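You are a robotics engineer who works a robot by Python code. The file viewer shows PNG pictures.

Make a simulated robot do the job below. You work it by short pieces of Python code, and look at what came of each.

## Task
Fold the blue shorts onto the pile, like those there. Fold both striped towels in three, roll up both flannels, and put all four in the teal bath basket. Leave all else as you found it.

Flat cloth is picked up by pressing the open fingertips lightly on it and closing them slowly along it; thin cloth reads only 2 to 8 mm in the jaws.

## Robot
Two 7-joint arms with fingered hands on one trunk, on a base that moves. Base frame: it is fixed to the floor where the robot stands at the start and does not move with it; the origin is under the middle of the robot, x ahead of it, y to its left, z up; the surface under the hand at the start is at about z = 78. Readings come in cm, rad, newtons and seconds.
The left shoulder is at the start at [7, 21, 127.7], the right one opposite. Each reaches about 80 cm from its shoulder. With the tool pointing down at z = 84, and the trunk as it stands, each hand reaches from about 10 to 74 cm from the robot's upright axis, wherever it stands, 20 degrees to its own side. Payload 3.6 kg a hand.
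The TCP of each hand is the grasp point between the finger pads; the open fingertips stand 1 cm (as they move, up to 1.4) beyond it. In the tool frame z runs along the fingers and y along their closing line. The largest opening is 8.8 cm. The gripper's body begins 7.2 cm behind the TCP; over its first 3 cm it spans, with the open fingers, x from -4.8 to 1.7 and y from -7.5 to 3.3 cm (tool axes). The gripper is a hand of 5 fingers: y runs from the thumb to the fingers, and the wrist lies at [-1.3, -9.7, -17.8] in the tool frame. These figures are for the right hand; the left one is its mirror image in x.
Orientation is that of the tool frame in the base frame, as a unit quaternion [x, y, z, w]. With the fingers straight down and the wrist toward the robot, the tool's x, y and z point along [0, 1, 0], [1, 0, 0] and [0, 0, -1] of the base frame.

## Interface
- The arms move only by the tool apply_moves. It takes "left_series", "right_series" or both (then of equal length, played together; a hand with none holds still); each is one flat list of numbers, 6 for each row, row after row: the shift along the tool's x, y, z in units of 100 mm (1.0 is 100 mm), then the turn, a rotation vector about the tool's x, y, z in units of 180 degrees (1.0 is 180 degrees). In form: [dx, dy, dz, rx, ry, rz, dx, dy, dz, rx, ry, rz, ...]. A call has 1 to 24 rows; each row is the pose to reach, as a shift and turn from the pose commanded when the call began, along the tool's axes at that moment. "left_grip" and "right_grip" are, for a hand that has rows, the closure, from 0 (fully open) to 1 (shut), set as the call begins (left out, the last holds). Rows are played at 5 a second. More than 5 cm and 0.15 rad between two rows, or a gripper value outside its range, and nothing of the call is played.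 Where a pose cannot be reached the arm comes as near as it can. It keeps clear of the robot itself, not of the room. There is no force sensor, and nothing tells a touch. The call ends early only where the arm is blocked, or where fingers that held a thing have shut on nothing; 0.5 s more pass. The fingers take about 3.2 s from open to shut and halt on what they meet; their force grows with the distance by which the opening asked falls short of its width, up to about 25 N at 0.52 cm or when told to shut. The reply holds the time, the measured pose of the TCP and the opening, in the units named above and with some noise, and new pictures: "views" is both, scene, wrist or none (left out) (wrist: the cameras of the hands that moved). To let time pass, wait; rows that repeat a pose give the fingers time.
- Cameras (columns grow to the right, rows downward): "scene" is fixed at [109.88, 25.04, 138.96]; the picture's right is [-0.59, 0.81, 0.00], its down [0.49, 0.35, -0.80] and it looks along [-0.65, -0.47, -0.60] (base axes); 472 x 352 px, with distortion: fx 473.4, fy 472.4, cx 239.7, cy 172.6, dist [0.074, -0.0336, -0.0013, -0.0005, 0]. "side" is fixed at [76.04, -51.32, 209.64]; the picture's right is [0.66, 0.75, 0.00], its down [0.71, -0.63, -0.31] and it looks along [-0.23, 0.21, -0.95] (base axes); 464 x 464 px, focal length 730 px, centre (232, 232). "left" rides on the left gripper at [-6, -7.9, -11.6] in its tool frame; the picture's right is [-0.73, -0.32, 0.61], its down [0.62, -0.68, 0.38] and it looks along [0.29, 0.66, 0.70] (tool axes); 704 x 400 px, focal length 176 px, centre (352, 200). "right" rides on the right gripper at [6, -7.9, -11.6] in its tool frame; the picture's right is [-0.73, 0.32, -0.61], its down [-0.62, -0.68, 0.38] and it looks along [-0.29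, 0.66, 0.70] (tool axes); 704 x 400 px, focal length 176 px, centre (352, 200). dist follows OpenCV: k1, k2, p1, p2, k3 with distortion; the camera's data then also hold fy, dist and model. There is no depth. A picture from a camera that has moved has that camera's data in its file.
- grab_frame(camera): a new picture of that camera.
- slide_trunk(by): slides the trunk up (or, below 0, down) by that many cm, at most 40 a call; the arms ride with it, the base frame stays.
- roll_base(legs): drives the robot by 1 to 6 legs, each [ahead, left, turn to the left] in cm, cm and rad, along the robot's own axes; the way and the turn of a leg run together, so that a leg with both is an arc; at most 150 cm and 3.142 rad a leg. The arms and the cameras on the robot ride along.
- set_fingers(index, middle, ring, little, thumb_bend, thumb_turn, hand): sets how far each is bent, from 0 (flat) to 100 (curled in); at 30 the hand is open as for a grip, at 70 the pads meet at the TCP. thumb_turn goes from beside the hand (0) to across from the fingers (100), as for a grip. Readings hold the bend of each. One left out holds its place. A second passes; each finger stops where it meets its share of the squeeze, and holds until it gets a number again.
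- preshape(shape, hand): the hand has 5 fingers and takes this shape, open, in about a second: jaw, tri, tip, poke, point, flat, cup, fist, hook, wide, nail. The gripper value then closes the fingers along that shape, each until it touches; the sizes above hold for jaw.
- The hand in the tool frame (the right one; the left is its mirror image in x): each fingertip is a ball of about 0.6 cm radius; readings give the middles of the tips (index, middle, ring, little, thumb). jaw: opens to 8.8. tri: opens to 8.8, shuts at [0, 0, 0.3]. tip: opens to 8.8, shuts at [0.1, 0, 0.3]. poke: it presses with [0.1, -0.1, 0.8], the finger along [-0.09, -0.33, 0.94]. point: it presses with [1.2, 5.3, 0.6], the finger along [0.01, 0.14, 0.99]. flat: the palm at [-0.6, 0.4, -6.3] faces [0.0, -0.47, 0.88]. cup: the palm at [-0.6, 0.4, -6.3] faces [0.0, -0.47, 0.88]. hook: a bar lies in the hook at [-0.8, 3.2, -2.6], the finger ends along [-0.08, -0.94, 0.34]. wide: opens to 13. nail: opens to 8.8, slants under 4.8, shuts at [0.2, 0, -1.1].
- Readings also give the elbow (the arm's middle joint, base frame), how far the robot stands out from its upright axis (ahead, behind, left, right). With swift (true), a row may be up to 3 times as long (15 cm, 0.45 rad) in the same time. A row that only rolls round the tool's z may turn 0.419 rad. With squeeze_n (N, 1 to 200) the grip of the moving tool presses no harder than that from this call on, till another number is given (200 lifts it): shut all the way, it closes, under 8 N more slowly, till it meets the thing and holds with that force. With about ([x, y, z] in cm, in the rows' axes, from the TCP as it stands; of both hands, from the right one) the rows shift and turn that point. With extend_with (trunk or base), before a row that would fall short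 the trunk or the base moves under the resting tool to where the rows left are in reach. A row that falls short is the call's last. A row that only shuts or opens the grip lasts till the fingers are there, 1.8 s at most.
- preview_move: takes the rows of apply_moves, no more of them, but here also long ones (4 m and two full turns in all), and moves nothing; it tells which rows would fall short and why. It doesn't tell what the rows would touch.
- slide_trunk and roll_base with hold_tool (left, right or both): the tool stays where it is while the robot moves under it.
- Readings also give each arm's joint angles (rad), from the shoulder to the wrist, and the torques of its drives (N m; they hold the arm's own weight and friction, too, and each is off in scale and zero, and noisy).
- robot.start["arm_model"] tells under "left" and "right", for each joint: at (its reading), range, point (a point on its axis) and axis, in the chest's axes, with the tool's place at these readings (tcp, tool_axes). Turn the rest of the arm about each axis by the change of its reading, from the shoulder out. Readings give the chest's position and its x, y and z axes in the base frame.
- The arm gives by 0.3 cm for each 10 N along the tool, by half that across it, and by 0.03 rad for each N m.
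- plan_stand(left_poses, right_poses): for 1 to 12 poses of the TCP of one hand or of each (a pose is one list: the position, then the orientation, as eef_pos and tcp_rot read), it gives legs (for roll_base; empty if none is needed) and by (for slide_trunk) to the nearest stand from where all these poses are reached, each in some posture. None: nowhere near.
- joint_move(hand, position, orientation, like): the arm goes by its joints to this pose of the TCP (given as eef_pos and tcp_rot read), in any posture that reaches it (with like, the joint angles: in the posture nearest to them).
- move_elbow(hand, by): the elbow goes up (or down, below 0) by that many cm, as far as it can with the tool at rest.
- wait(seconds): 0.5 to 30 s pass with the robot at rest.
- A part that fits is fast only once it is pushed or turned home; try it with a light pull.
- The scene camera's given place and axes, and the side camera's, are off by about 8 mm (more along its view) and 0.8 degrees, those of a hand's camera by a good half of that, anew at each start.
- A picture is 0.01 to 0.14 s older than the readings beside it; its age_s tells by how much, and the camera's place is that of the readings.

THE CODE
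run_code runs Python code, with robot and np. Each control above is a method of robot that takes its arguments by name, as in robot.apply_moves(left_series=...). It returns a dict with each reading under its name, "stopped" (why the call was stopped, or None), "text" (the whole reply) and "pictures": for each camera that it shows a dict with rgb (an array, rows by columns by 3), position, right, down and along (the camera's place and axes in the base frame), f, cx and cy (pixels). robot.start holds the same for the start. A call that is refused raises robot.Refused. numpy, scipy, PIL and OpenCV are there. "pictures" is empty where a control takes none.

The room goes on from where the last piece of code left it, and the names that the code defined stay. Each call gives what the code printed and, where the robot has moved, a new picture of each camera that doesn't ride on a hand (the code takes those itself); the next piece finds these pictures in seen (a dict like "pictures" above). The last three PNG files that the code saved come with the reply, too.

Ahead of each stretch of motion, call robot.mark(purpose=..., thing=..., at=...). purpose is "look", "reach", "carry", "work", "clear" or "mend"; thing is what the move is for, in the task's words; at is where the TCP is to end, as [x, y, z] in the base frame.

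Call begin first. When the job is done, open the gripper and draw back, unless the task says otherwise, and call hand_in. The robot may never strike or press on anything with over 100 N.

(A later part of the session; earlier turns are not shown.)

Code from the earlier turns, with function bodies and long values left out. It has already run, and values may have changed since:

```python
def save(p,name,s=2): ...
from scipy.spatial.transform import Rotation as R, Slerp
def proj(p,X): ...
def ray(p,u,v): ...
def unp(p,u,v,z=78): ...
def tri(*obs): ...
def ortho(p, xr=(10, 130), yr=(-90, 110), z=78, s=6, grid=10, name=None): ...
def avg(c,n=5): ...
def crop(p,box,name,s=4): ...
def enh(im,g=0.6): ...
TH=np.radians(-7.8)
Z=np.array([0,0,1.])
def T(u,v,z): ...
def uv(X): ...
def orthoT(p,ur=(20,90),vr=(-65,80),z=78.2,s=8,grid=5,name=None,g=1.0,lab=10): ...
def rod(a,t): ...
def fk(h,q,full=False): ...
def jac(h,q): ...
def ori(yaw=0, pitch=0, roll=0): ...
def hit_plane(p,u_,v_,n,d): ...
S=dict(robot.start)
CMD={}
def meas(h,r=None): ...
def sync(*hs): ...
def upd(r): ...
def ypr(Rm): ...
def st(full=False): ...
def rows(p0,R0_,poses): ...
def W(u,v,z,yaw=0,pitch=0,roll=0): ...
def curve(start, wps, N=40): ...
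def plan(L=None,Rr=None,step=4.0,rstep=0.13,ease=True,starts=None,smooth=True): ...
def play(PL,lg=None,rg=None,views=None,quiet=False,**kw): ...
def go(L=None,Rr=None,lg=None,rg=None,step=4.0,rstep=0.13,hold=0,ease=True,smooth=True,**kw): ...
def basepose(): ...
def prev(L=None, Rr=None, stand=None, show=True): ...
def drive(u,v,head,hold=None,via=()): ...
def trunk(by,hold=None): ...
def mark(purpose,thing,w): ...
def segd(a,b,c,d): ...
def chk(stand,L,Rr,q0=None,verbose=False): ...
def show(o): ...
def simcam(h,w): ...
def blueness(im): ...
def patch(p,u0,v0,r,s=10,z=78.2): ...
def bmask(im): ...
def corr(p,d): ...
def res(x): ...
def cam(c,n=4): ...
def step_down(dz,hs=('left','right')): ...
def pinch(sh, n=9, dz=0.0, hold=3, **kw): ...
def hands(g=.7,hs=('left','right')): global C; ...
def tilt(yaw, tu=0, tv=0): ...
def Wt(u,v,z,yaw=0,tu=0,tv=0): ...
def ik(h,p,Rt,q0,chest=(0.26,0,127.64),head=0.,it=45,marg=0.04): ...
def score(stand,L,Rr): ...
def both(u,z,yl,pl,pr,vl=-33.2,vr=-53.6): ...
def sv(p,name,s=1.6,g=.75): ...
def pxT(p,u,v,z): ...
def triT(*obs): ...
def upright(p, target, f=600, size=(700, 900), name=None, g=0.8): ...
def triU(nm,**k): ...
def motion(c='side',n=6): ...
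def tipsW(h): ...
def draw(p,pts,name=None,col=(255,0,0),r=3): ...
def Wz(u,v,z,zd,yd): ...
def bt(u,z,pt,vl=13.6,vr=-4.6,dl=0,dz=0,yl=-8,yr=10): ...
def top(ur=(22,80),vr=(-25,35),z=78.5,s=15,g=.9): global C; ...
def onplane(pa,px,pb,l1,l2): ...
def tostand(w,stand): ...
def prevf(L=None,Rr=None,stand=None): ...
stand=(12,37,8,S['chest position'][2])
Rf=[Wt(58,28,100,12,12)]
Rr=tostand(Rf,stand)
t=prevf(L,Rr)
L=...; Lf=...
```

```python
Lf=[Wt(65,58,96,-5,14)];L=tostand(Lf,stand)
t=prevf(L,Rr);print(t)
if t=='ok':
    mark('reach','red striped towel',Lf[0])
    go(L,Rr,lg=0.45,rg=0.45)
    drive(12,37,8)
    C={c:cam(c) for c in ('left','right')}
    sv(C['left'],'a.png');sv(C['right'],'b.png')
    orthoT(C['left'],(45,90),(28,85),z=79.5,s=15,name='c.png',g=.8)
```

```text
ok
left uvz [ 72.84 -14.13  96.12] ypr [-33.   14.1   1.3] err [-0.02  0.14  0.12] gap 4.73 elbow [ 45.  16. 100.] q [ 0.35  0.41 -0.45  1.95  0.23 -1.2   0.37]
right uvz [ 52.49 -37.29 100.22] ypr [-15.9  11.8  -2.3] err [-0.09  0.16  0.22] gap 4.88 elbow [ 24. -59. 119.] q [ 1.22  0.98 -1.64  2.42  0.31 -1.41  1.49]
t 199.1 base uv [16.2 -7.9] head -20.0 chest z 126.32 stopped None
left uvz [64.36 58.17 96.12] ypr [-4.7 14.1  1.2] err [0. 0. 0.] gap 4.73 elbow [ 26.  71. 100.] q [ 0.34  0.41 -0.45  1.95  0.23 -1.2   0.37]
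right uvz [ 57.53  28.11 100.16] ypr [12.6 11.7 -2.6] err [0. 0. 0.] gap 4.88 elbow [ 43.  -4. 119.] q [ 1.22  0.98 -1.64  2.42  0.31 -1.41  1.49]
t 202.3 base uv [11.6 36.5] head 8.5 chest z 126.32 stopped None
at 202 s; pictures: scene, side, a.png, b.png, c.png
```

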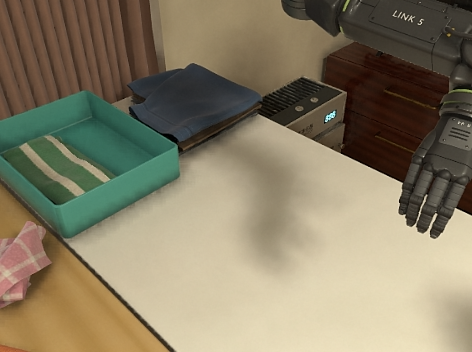

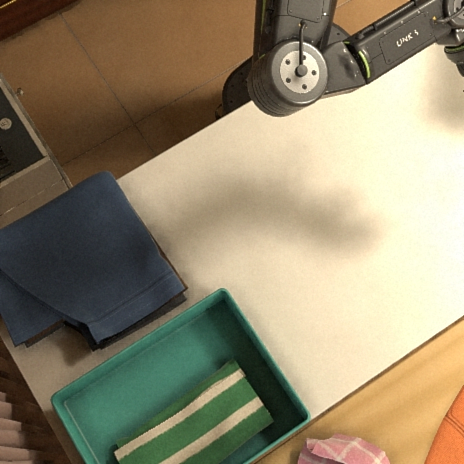

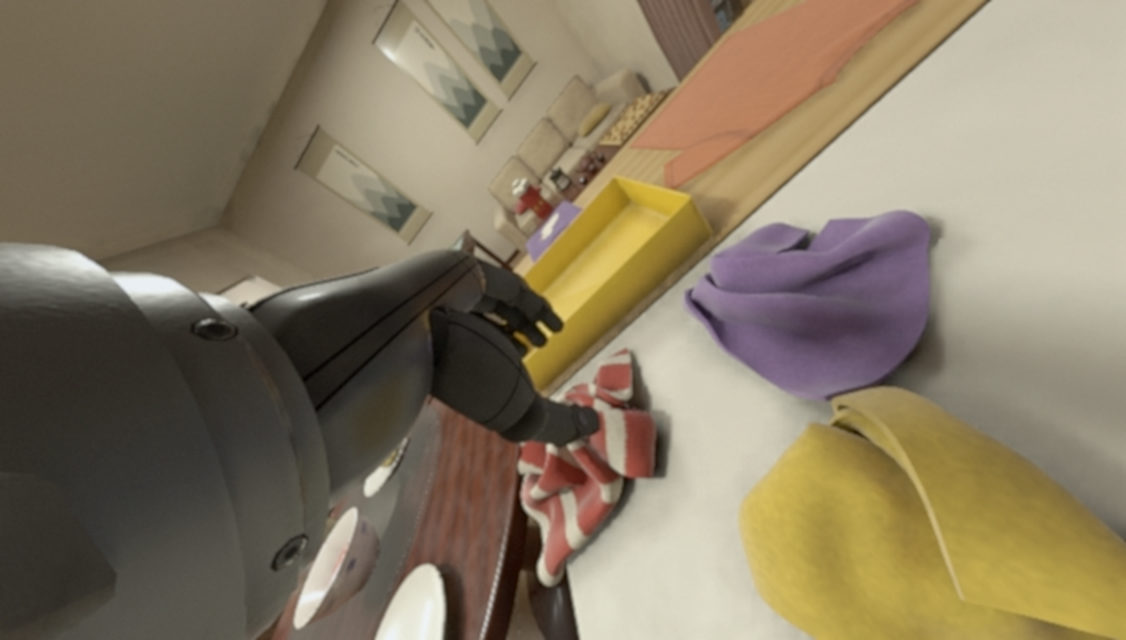

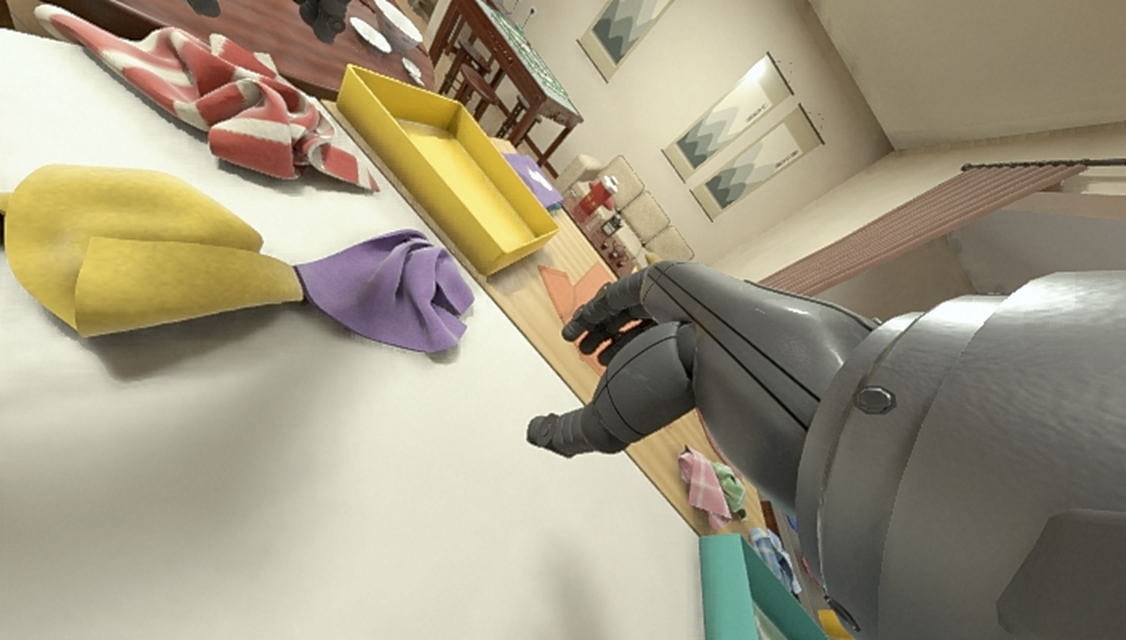

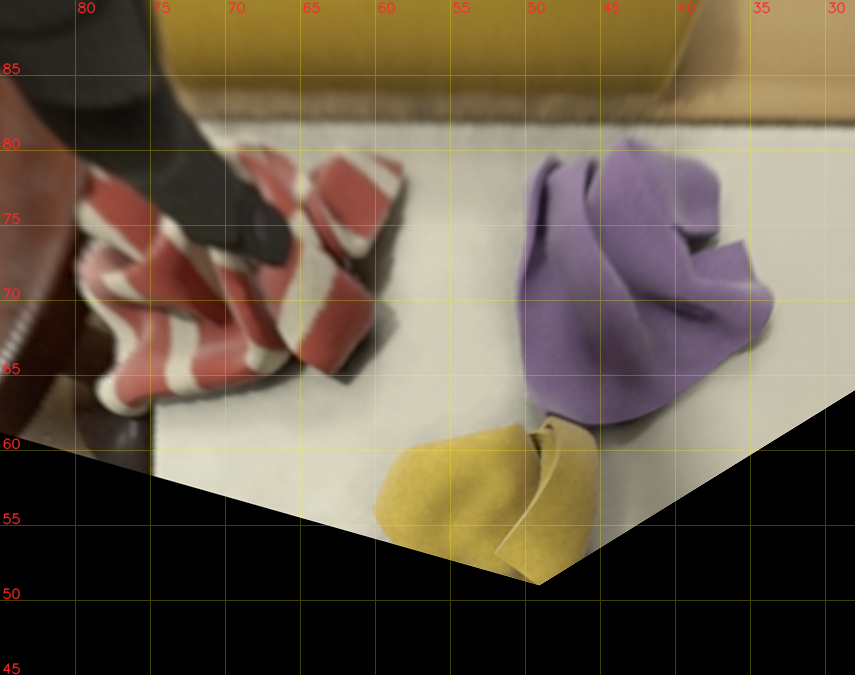

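```python
C={c:cam(c,8) for c in ('left','right')}
UP={}
UP['left']=upright(C['left'],T(71,66,79.5),f=1300,size=(1000,750),name='a.png')
UP['right']=upright(C['right'],T(71,66,79.5),f=1900,size=(1000,750),name='b.png')
print(uv(C['left']['position']),uv(C['right']['position']))
C1=dict(C)
```

```text
[ 53.23520588  52.82652994 105.13497927] [ 46.33929301  32.61786426 109.78680422]
at 202 s; pictures: a.png, b.png
```

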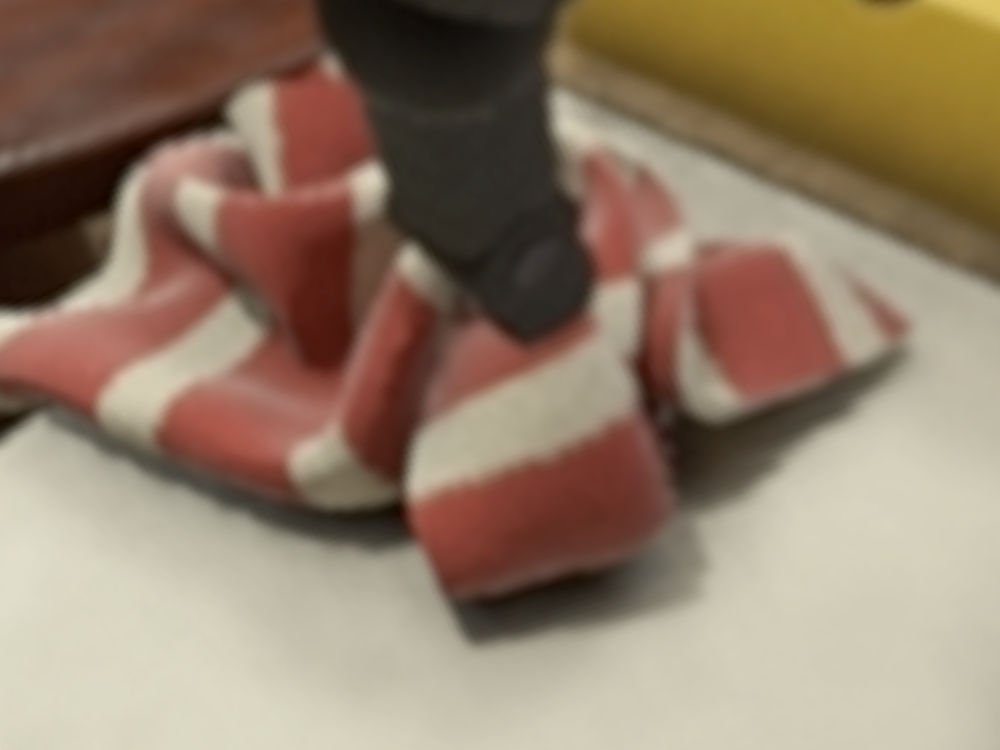

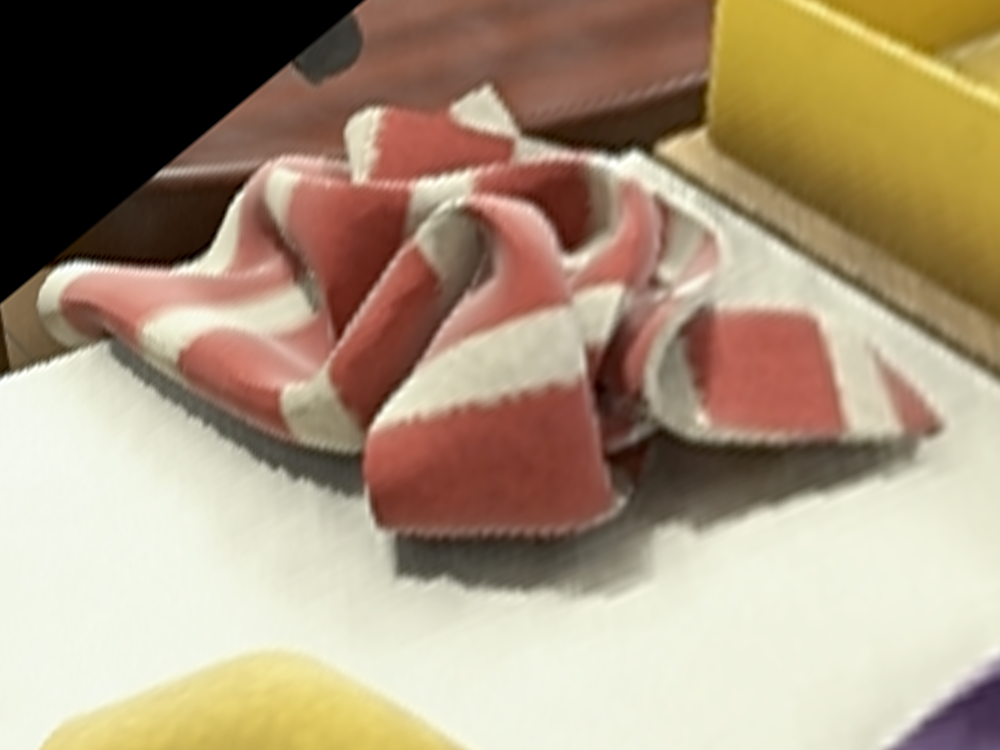

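```python
triU('corner',left=(910,328),right=(944,428))
triU('long edge stripe1 a',left=(848,368),right=(843,438))
triU('long edge stripe1 b',left=(892,343),right=(903,437))
triU('stripe2',left=(742,402),right=(712,432))
triU('back stripe1',left=(783,243),right=(818,312))
triU('red tip back',left=(850,280),right=(873,345))
triU('near flap',left=(452,598),right=(378,528))
triU('white corner',left=(328,55),right=(490,85))
orthoT(C['left'],(66,86),(52,72),z=80,s=45,name='a.png',g=.8)
orthoT(C['right'],(66,86),(52,72),z=80,s=45,name='b.png',g=.8)
```

```text
corner [80.5 58.5 78. ] [0.04 0.04]
long edge stripe1 a [77.  58.9 79. ] [0.03 0.03]
long edge stripe1 b [79.  58.5 78.5] [0.1 0.1]
stripe2 [73.6 60.4 79.9] [0.02 0.02]
back stripe1 [79.  62.2 80.4] [0.06 0.06]
red tip back [78.8 60.  80.5] [0.15 0.15]
near flap [65.1 63.  79.1] [0.03 0.03]
white corner [79.5 78.9 79.7] [0.66 0.66]
at 202 s; pictures: a.png, b.png
```

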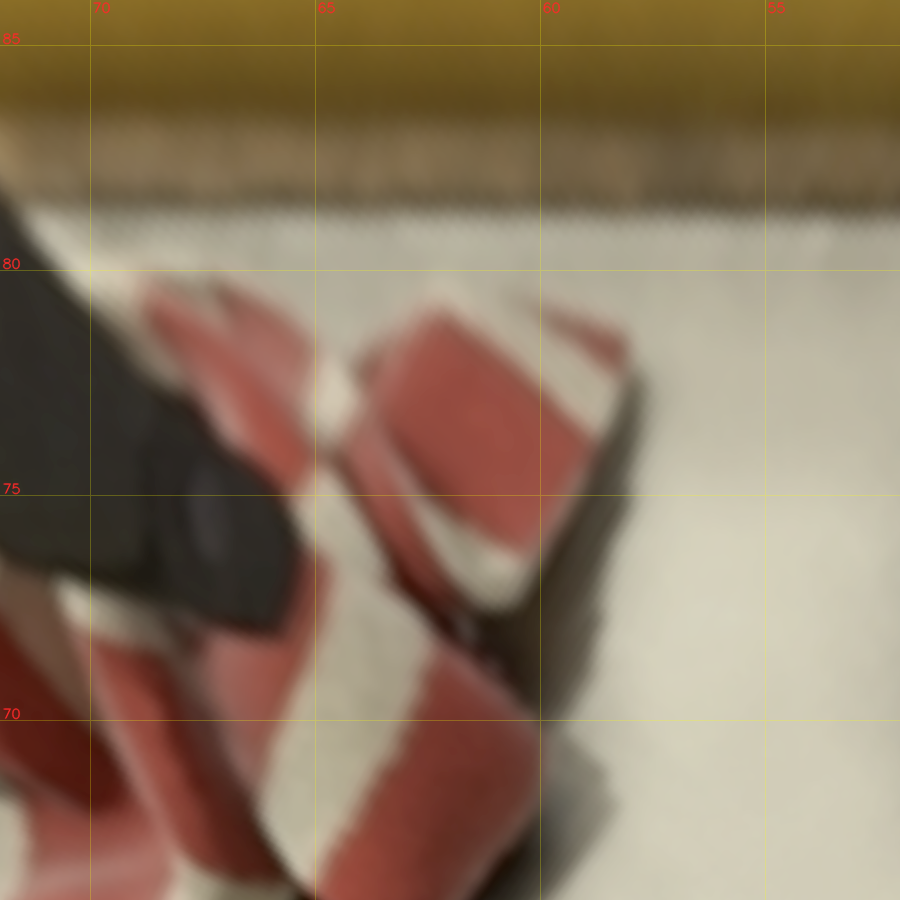

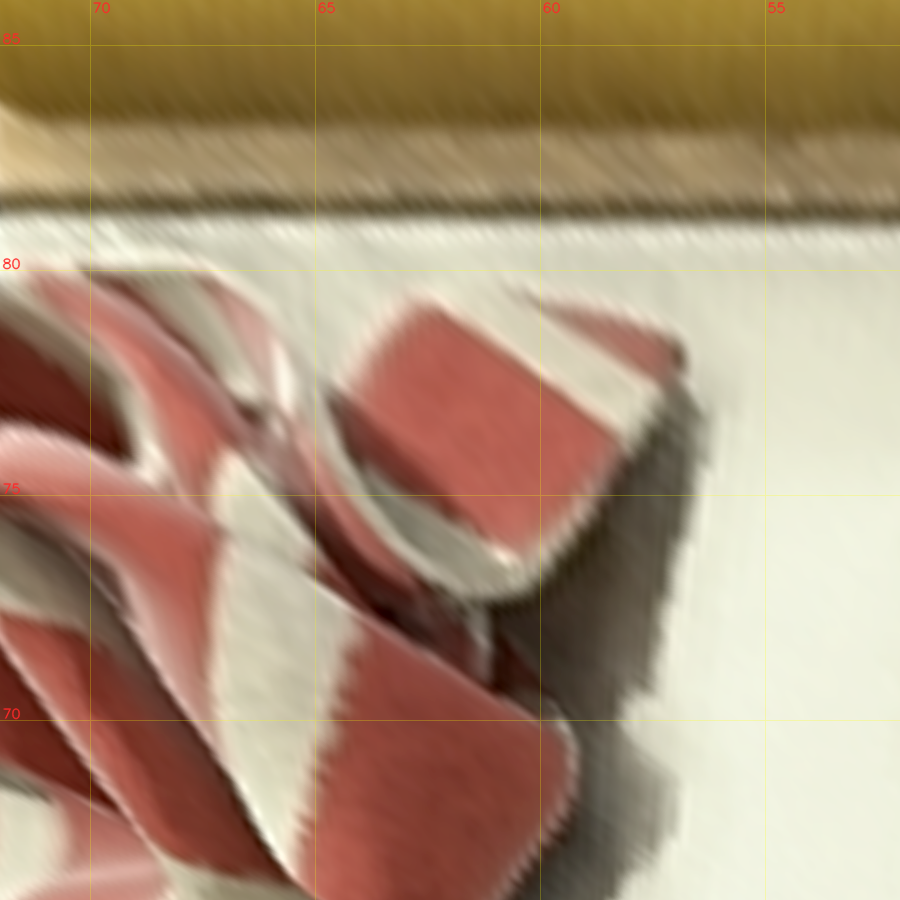

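```python
b=S['robot x, y, heading'];stand=(*uv(b[:2])[:2],np.degrees(b[2]-TH),S['chest position'][2]-8)
G=Wt(77.7,60.7,79.0,-18,0)
print(score(stand,[G],None))
Lp=[Wt(72,59.8,87,-13,7),Wt(77.5,60.7,83.8,-18,1)]
mark('reach','red striped towel',G)
trunk(-8)
t=prevf(Lp+[G]);print(t)
if t=='ok':
    go(Lp,None,lg=0.62)
    C={c:cam(c,6) for c in ('left','right')}
    UP['left']=upright(C['left'],T(78,60.5,79.5),f=900,size=(1000,750),name='a.png')
    UP['right']=upright(C['right'],T(78,60.5,79.5),f=2200,size=(1000,750),name='b.png')
    orthoT(C['left'],(66,86),(52,72),z=79.3,s=45,name='c.png',g=.8)
```

```text
(0.0, 0.65, 58, 99)
left uvz [64.32 58.11 88.21] ypr [-4.7 14.2  1.3] err [0. 0. 0.] gap 4.73 elbow [26. 71. 92.] q [ 0.35  0.42 -0.45  1.95  0.23 -1.21  0.37]
right uvz [57.51 28.02 92.19] ypr [12.6 11.7 -2.5] err [0. 0. 0.] gap 4.88 elbow [ 43.  -4. 111.] q [ 1.22  0.98 -1.64  2.42  0.31 -1.41  1.49]
t 203.9 base uv [11.6 36.5] head 8.5 chest z 118.31 stopped None
ok
left uvz [77.55 60.58 83.77] ypr [-18.    1.1   0.1] err [ 0.05 -0.12 -0.03] gap 3.41 elbow [ 39.  67. 101.] q [ 0.87  0.23 -0.55  0.96  0.68 -1.02 -0.2 ]
right uvz [57.52 28.03 92.13] ypr [12.6 11.7 -2.5] err [ 0.01  0.   -0.06] gap 4.88 elbow [ 43.  -4. 111.] q [ 1.22  0.98 -1.64  2.42  0.31 -1.41  1.49]
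t 206.2 base uv [11.6 36.5] head 8.5 chest z 118.32 stopped None
at 206 s; pictures: scene, side, a.png, b.png, c.png
```

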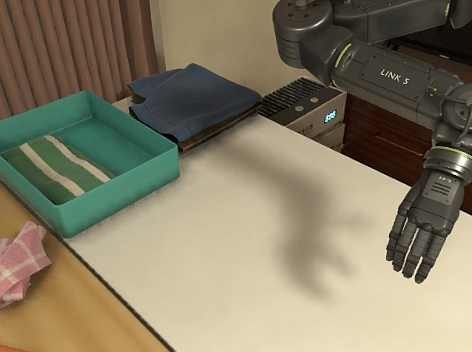

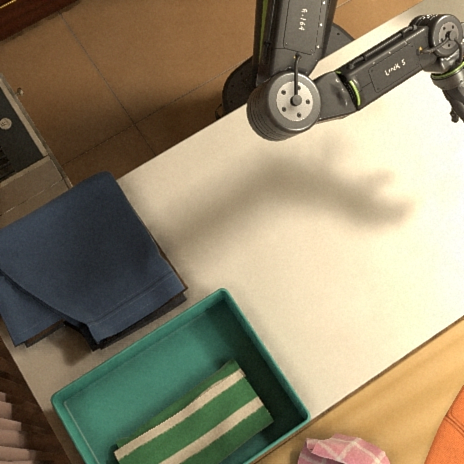

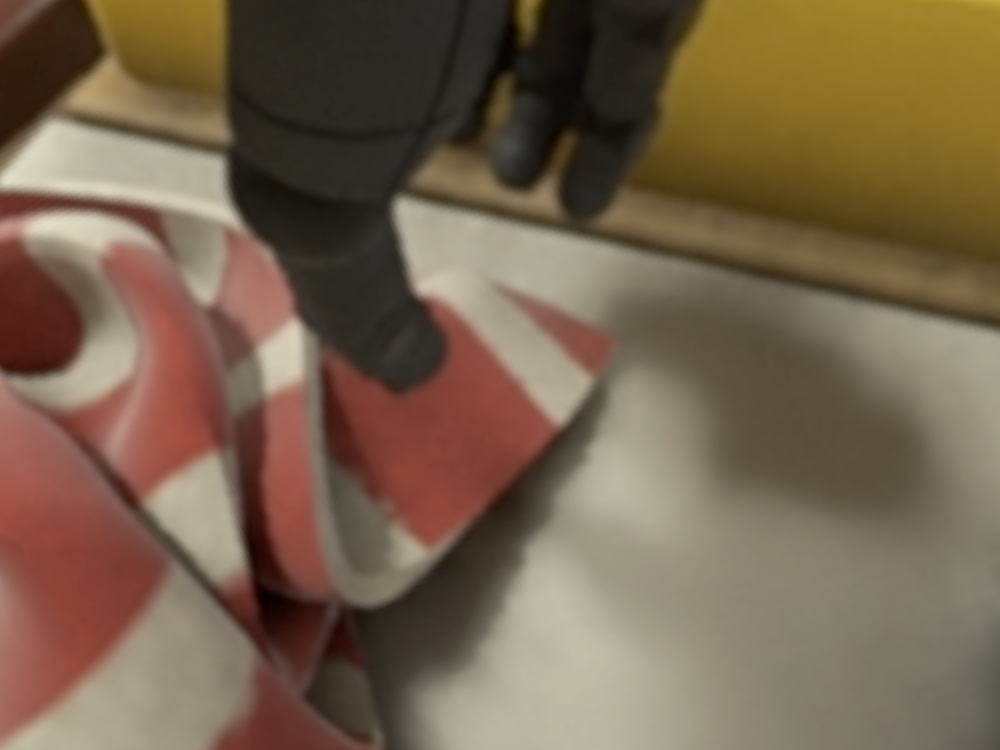

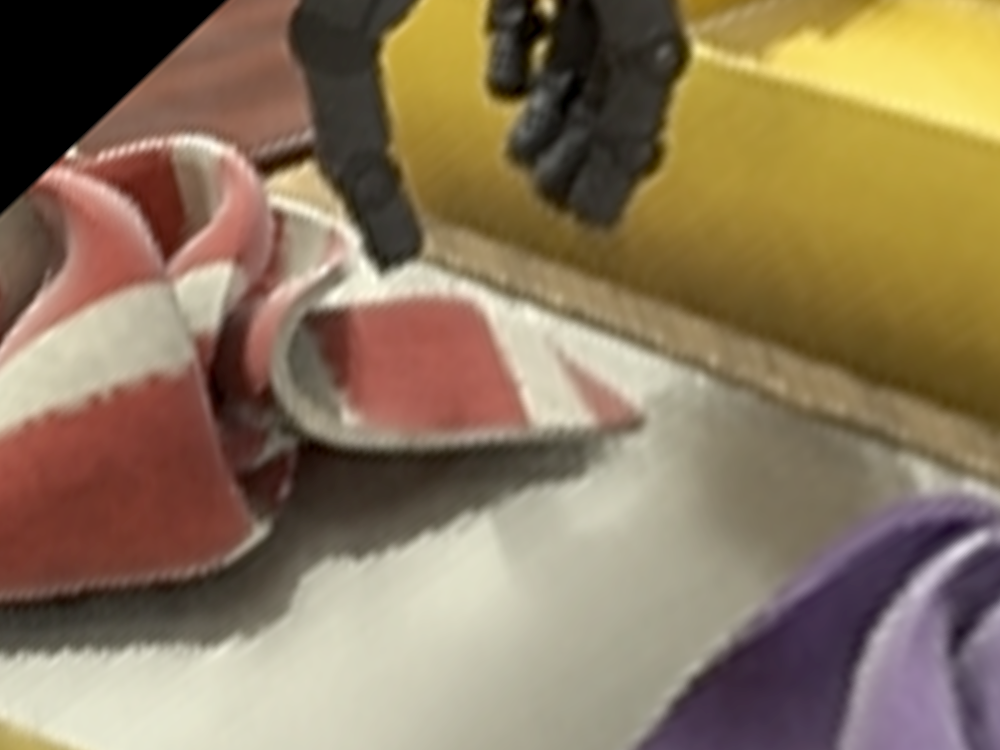

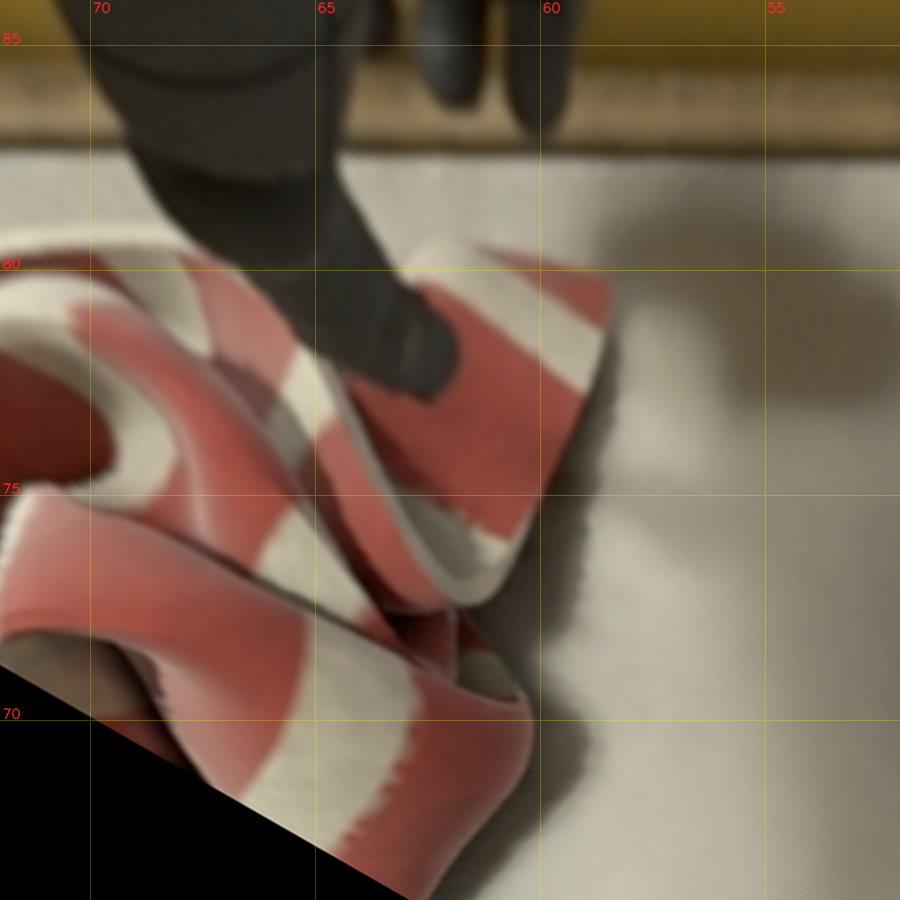

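```python
triU('corner',left=(616,338),right=(645,422))
triU('long edge stripe1 a',left=(560,428),right=(530,432))
triU('long edge stripe1 b',left=(598,380),right=(600,430))
triU('stripe2',left=(430,550),right=(355,428))
triU('curl',left=(322,490),right=(280,355))
triU('back stripe1',left=(425,295),right=(478,305))
triU('index tip',left=(585,195),right=(598,205));print(uv(tipsW('left')[0]).round(1))
triU('thumb tip',left=(408,362),right=(395,248));print(uv(tipsW('left')[4]).round(1))
```

```text
corner [80.7 58.5 78. ] [0.07 0.07]
long edge stripe1 a [77.4 59.1 78.9] [0.06 0.06]
long edge stripe1 b [79.2 58.6 78.4] [0.04 0.04]
stripe2 [73.6 60.5 80. ] [0.03 0.03]
curl [73.7 62.6 81. ] [0.14 0.14]
back stripe1 [79.4 62.5 80. ] [0.12 0.12]
index tip [79.9 59.4 83.2] [0.01 0.01]
[79.5 59.4 83.5]
thumb tip [75.5 61.3 83.1] [0.08 0.08]
[75.4 61.3 83.5]
at 206 s; pictures: none, as the robot has not moved
```

```python
G=Wt(78.2,61.1,79.0,-20,0)
mark('reach','red striped towel',G)
go([Wt(78.1,61.05,81.5,-20,0),G],None,step=1.6)
pinch({'left':-1.4},n=8,hold=2,quiet=True)
st(True)
hands(hs=('left',))
C['right']=cam('right',6)
UP['right']=upright(C['right'],T(78,60.5,79.5),f=2200,size=(1000,750),name='b.png')
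```

```text
left uvz [78.29 61.   79.18] ypr [-19.9   0.1   0.1] err [ 0.09 -0.1   0.18] gap 3.43 elbow [ 41.  65. 102.] q [ 0.93  0.15 -0.54  0.65  0.75 -0.88 -0.4 ]
right uvz [57.47 28.   92.15] ypr [12.6 11.7 -2.5] err [-0.04 -0.03 -0.04] gap 4.88 elbow [ 43.  -4. 111.] q [ 1.22  0.98 -1.64  2.42  0.31 -1.41  1.49]
t 207.5 base uv [11.6 36.5] head 8.5 chest z 118.33 stopped None
left uvz [77.   61.39 79.28] ypr [-19.9   0.1   0.2] err [ 0.12 -0.19  0.28] gap 0.0 elbow [ 39.  67. 100.] q [ 0.86  0.2  -0.54  0.8   0.73 -0.92 -0.35]
   bend [69.0, 70.0, 72.0, 72.0, 70.0, 100.0] tips [[-0.57, 0.37, 0.41], [1.1, 0.33, 0.44], [2.29, -0.12, -0.01], [3.47, -0.04, -0.96], [0.09, -0.98, 0.39]] tau [11.9, 1.02, 1.99, 1.76, -0.33, -0.04, 0.04]
right uvz [57.48 27.97 92.14] ypr [12.6 11.7 -2.5] err [-0.03 -0.05 -0.05] gap 4.88 elbow [ 43.  -4. 111.] q [ 1.22  0.98 -1.64  2.42  0.31 -1.41  1.49]
   bend [48.0, 48.0, 48.0, 48.0, 47.0, 100.0] tips [[0.51, 2.97, 0.27], [-0.89, 2.98, 0.31], [-2.32, 2.97, -0.06], [-3.48, 3.15, -1.02], [-0.01, -3.13, 0.34]] tau [9.48, 1.68, 5.13, 2.27, -0.65, -0.04, -0.09]
t 210.0 base uv [11.6 36.5] head 8.5 chest z 118.32 stopped None
at 210 s; pictures: scene, side, a.png, b.png
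```

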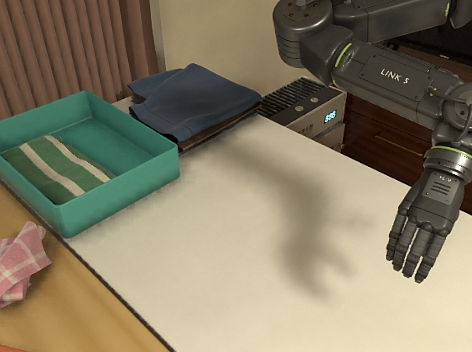

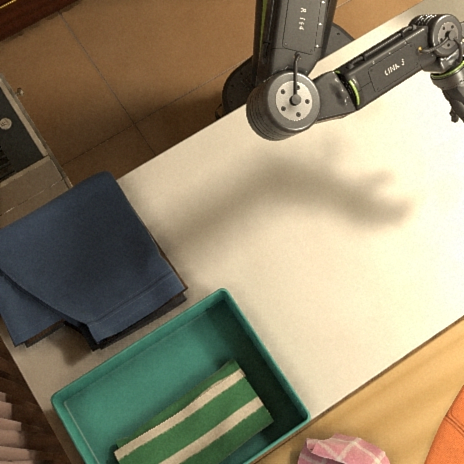

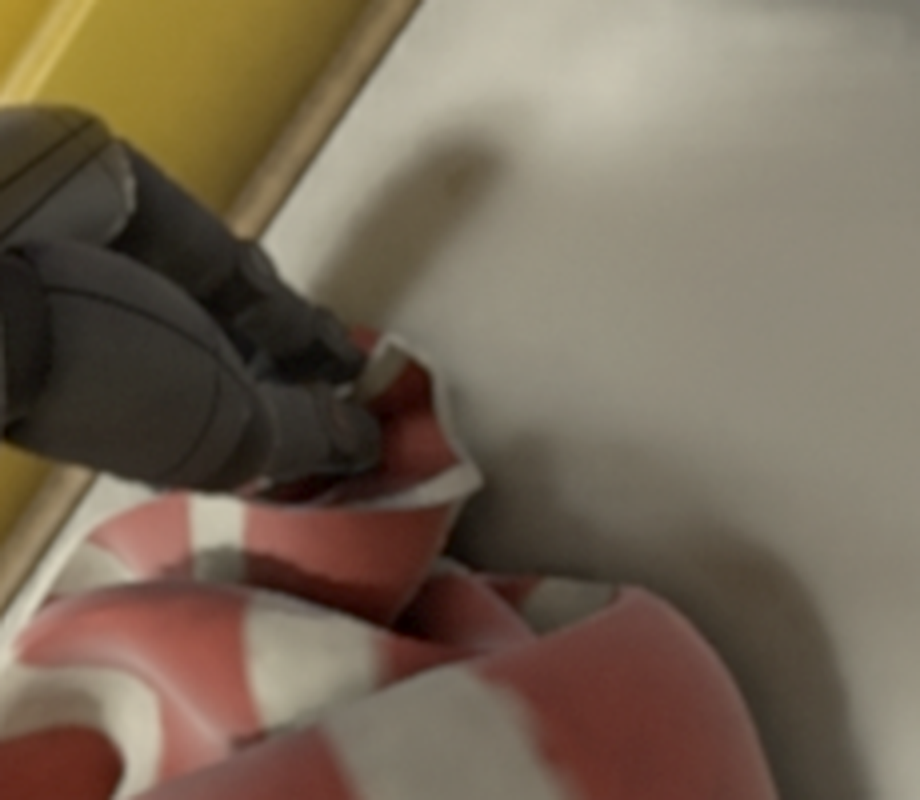

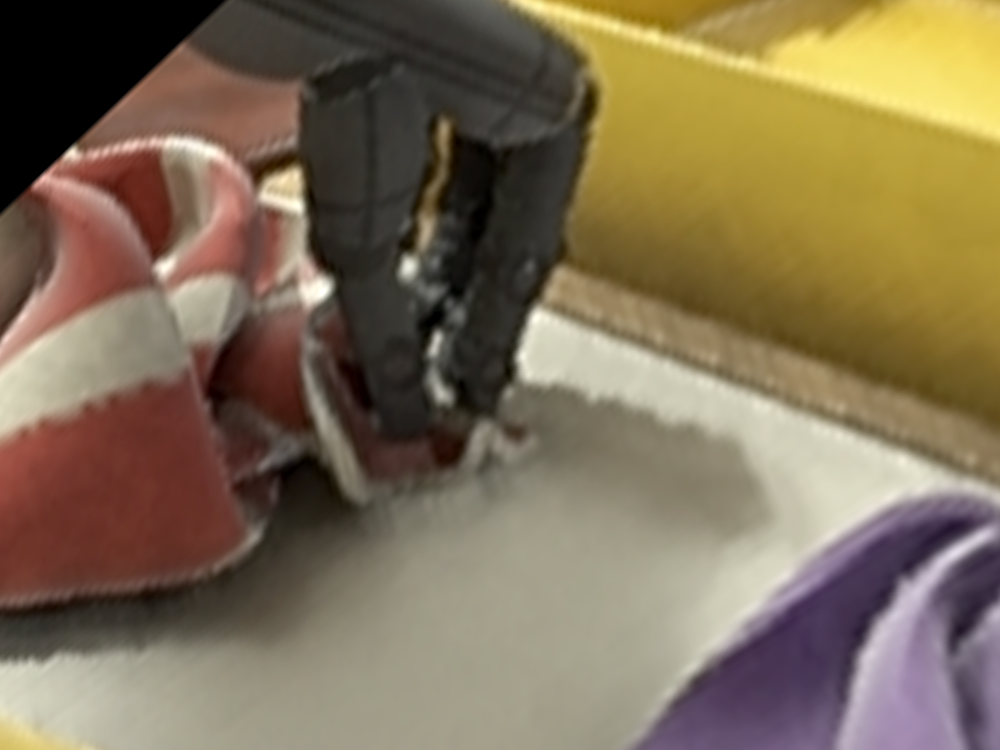

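```python
L=[Wt(76.6,61.8,83,-20,1),Wt(74,63,96,-16,14)]
print(prevf(L+[Wt(70,63,110,-12,32),Wt(64,60,125,-10,50)]))
mark('carry','red striped towel',Wt(64,60,133))
go(L,None,step=2.5)
st(True)
C={c:cam(c,4) for c in ('left','right')}
hands(hs=('left',));C['right']=cam('right',4)
UP['right']=upright(C['right'],T(73,64,87),f=1100,size=(1000,750),name='b.png')
```

```text
ok
left uvz [74.03 62.91 95.97] ypr [-16.5  13.3   3.7] err [ 0.03 -0.09 -0.03] gap 0.0 elbow [35. 73. 99.] q [ 0.75  0.42 -0.43  1.55  0.63 -1.19 -0.02]
right uvz [57.57 28.03 92.14] ypr [12.6 11.7 -2.5] err [ 0.06  0.01 -0.05] gap 4.88 elbow [ 43.  -4. 111.] q [ 1.22  0.98 -1.64  2.42  0.31 -1.41  1.49]
t 212.2 base uv [11.6 36.5] head 8.5 chest z 118.31 stopped None
left uvz [74.03 62.91 95.97] ypr [-16.5  13.3   3.7] err [ 0.03 -0.09 -0.03] gap 0.0 elbow [35. 73. 99.] q [ 0.75  0.42 -0.43  1.55  0.63 -1.19 -0.02]
   bend [68.0, 70.0, 72.0, 72.0, 70.0, 100.0] tips [[-0.59, 0.37, 0.39], [1.28, 0.39, 0.52], [2.29, -0.12, -0.01], [3.47, -0.04, -0.96], [0.06, -0.82, 0.46]] tau [14.73, 2.04, 4.52, 4.0, -0.01, 0.53, 0.12]
right uvz [57.57 28.03 92.14] ypr [12.6 11.7 -2.5] err [ 0.06  0.01 -0.05] gap 4.88 elbow [ 43.  -4. 111.] q [ 1.22  0.98 -1.64  2.42  0.31 -1.41  1.49]
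   bend [48.0, 48.0, 48.0, 48.0, 47.0, 100.0] tips [[0.51, 2.97, 0.27], [-0.89, 2.98, 0.31], [-2.32, 2.97, -0.06], [-3.48, 3.15, -1.02], [-0.01, -3.13, 0.34]] tau [9.3, 2.0, 4.77, 2.44, -0.62, -0.13, -0.05]
t 212.2 base uv [11.6 36.5] head 8.5 chest z 118.31 stopped None
at 213 s; pictures: scene, side, a.png, b.png
```

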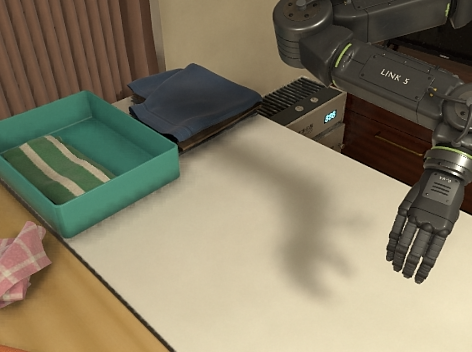

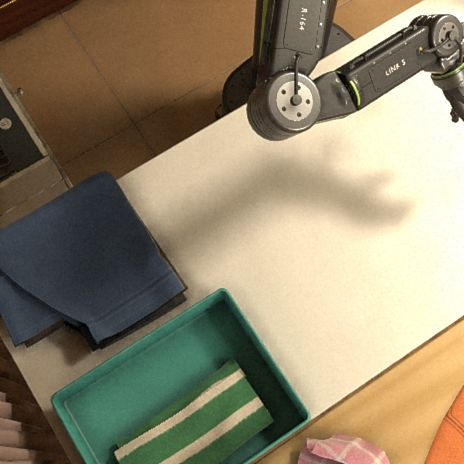

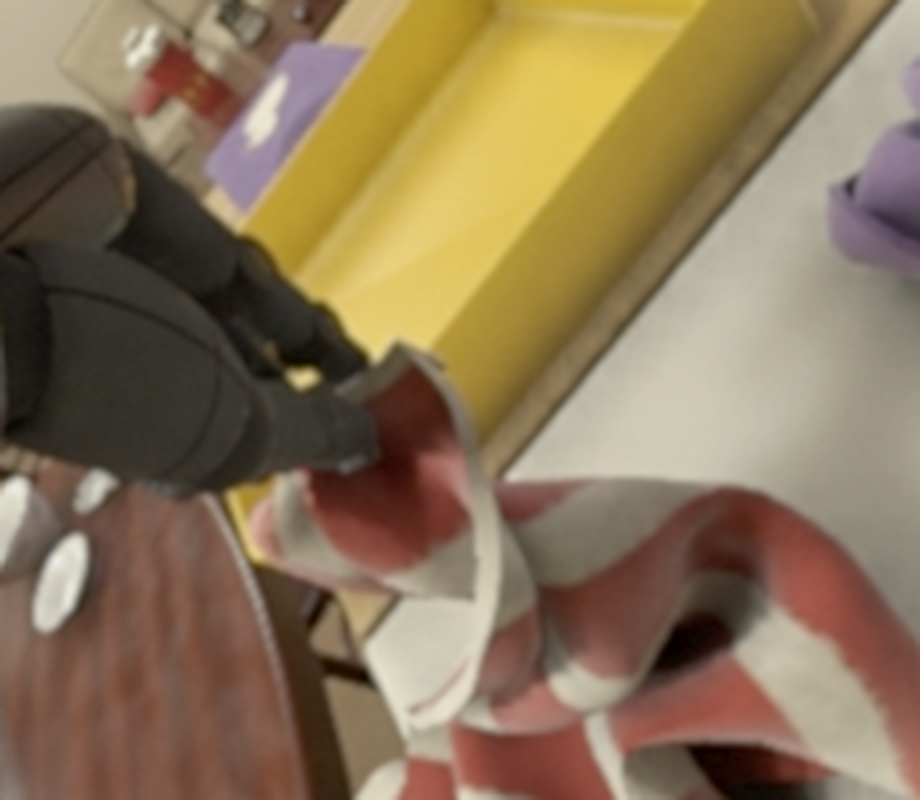

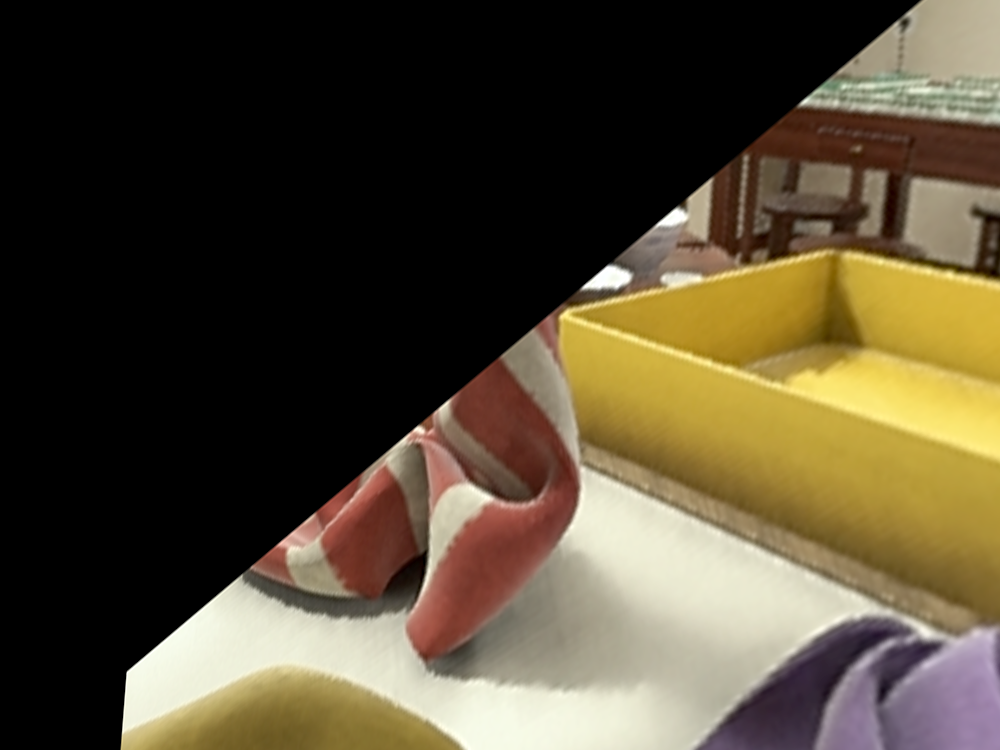

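```python
mark('carry','red striped towel',Wt(46,8,133))
trunk(8)
stand=(-4,6,0,S['chest position'][2])
Lend=tostand([W(47,9,133,-20,50)],stand)[0];Rend=tostand([W(38,-15,110,40,45)],stand)[0]
print(uv(Lend[0]),uv(Rend[0]))
L=[Wt(70,63,117,-15,30),Wt(66,59,130,-13,46),Lend]
p0,R0_=CMD['right']
def lerpw(a,b,t): return (a[0]*(1-t)+b[0]*t,Slerp([0,1],R.from_matrix([a[1],b[1]]))([t]).as_matrix()[0])
Rr=[lerpw(CMD['right'],Rend,t) for t in (.35,.7,1)]
t=prevf(L,Rr);print(t)
if t=='ok':
    go(L,Rr,rg=0.4,step=3.5)
    C={c:cam(c,3) for c in ('left','right')}
    sv(C['right'],'a.png')
```

```text
left uvz [ 73.94  62.94 103.85] ypr [-16.5  13.3   3.6] err [0. 0. 0.] gap 0.0 elbow [ 35.  73. 107.] q [ 0.75  0.43 -0.44  1.55  0.64 -1.18 -0.01]
right uvz [ 57.52  28.06 100.05] ypr [12.6 11.7 -2.5] err [0. 0. 0.] gap 4.88 elbow [ 43.  -4. 119.] q [ 1.22  0.98 -1.64  2.42  0.31 -1.41  1.49]
t 214.0 base uv [11.6 36.5] head 8.5 chest z 126.35 stopped None
[ 61.57234037  46.99288036 133.        ] [ 56.21317648  21.92737892 110.        ]
[11 rows] right hand would fall short: row 4, 5, 6 (row 4: joint 4 at its end (1 is at the shoulder); short by 0.7 cm and 0.035 rad; another posture of the arm reaches the last pose; with extend_with the robot looks for a place from which the rows are in reach)
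at 214 s; pictures: scene, side
```

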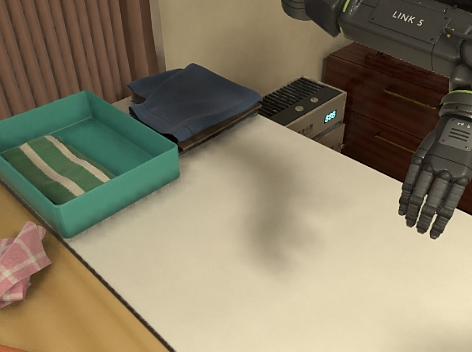

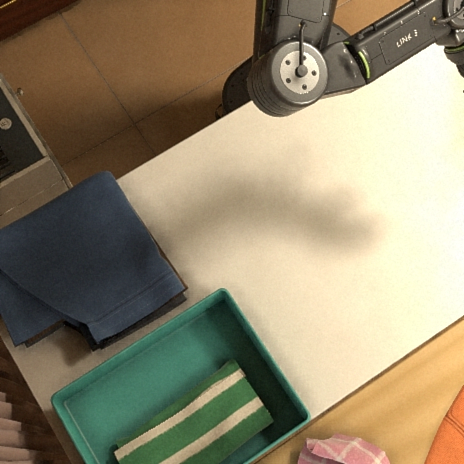

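```python
for c in [W(46,-16,108,55,45),W(44,-16,106,55,45),W(48,-14,108,50,50),W(45,-14,106,65,50),W(44,-18,105,60,45)]:
    Rend=tostand([c],stand)[0]
    Rr=[lerpw(CMD['right'],Rend,t) for t in (.35,.7,1)]
    print(uv(c[0]),prevf(L,Rr),chk(stand,None,[c],None,True))
```

```text
[ 46. -16. 108.] ok [{'right': (np.float64(0.0), 40, 4, np.float64(0.62), [11.0, -45.0, 123.0], [1.07, 1.38, -1.42, 1.9, 0.1, 0.43, 1.18])}]
[ 44. -16. 106.] ok [{'right': (np.float64(0.0), 39, 4, np.float64(0.57), [9.0, -45.0, 122.0], [0.79, 1.4, -1.2, 1.94, 0.11, 0.43, 1.1])}]
[ 48. -14. 108.] ok [{'right': (np.float64(0.0), 39, 4, np.float64(0.61), [10.0, -43.0, 116.0], [0.45, 1.21, -0.7, 1.91, -0.26, 0.32, 1.42])}]
[ 45. -14. 106.] ok [{'right': (np.float64(0.0), 42, 4, np.float64(0.74), [12.0, -43.0, 119.0], [0.8, 1.26, -1.16, 1.77, -0.0, 0.66, 1.18])}]
[ 44. -18. 105.] ok [{'right': (np.float64(0.0), 42, 4, np.float64(0.7), [10.0, -45.0, 122.0], [0.97, 1.39, -1.4, 1.81, 0.09, 0.62, 1.11])}]
at 215 s; pictures: scene, side
```

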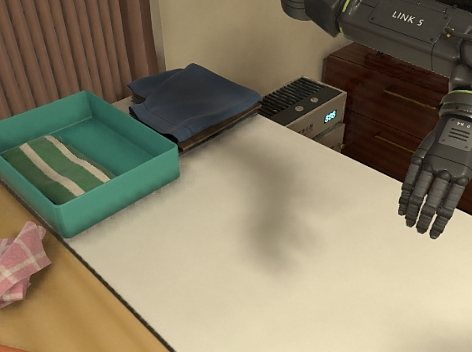

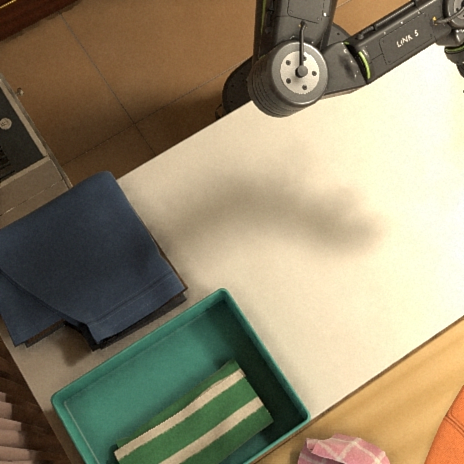

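```python
Rend=tostand([W(45,-15,108,55,47)],stand)[0]
Rr=[lerpw(CMD['right'],Rend,t) for t in (.35,.7,1)]
t=prevf(L,Rr);print(t)
if t=='ok':
    go(L,Rr,rg=0.4,step=3.5)
    C={c:cam(c,2) for c in ('right',)}
    sv(C['right'],'a.png')
```

```text
ok
left uvz [ 61.61  46.82 133.03] ypr [-11.8  50.    0.5] err [ 0.03 -0.17  0.03] gap 0.0 elbow [ 39.  77. 123.] q [ 1.38  0.61 -0.95  2.31  0.38 -1.42  1.06]
right uvz [ 63.24  22.86 108.14] ypr [63.6 47.2 -0.2] err [ 0.11 -0.1   0.14] gap 5.33 elbow [ 32. -11. 119.] q [ 0.41  1.32 -0.69  1.96 -0.22  0.41  1.41]
t 218.2 base uv [11.6 36.5] head 8.5 chest z 126.35 stopped None
at 218 s; pictures: scene, side, a.png
```

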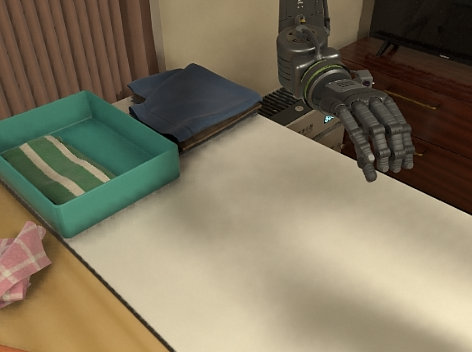

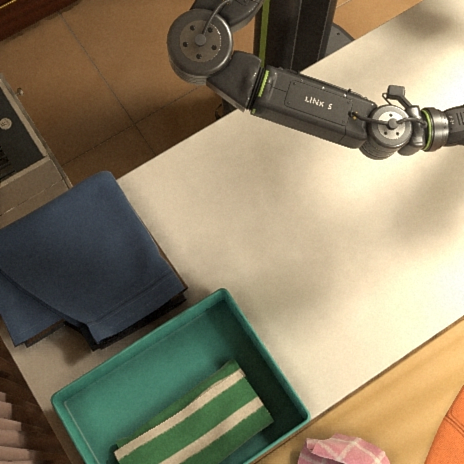

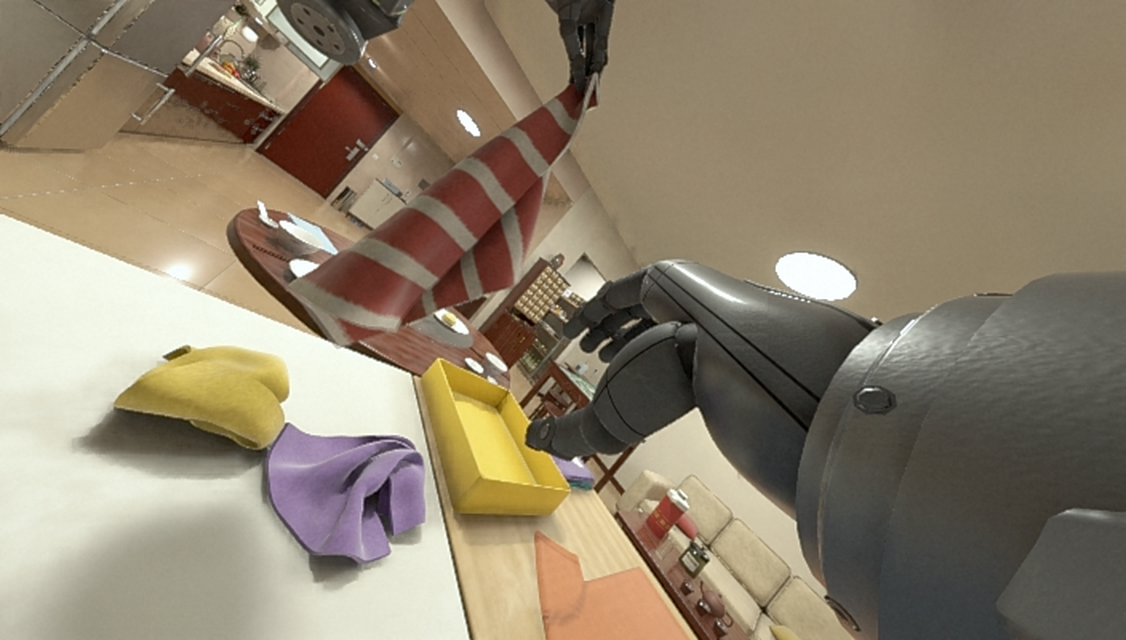

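```python
drive(-4,6,0)
C={c:cam(c,4) for c in ('left','right','side','scene')}
pl=meas('left')[0]
UP['right']=upright(C['right'],pl-Z*21,f=520,size=(800,1000),name='a.png')
UP['side']=upright(C['side'],pl-Z*18,f=2200,size=(800,1000),name='b.png')
UP['left']=upright(C['left'],pl-Z*18,f=520,size=(800,1000),name='c.png')
```

```text
left uvz [ 47.38   8.96 132.99] ypr [-20.   49.9   0.6] err [0. 0. 0.] gap 0.0 elbow [ 29.  42. 123.] q [ 1.38  0.61 -0.95  2.31  0.38 -1.41  1.06]
right uvz [ 45.55 -14.97 108.06] ypr [55.4 47.2 -0.1] err [0. 0. 0.] gap 5.33 elbow [  9. -45. 119.] q [ 0.41  1.32 -0.69  1.96 -0.22  0.41  1.41]
t 224.2 base uv [-3.7  5.7] head 0.2 chest z 126.39 stopped None
at 226 s; pictures: scene, side, a.png, b.png, c.png
```

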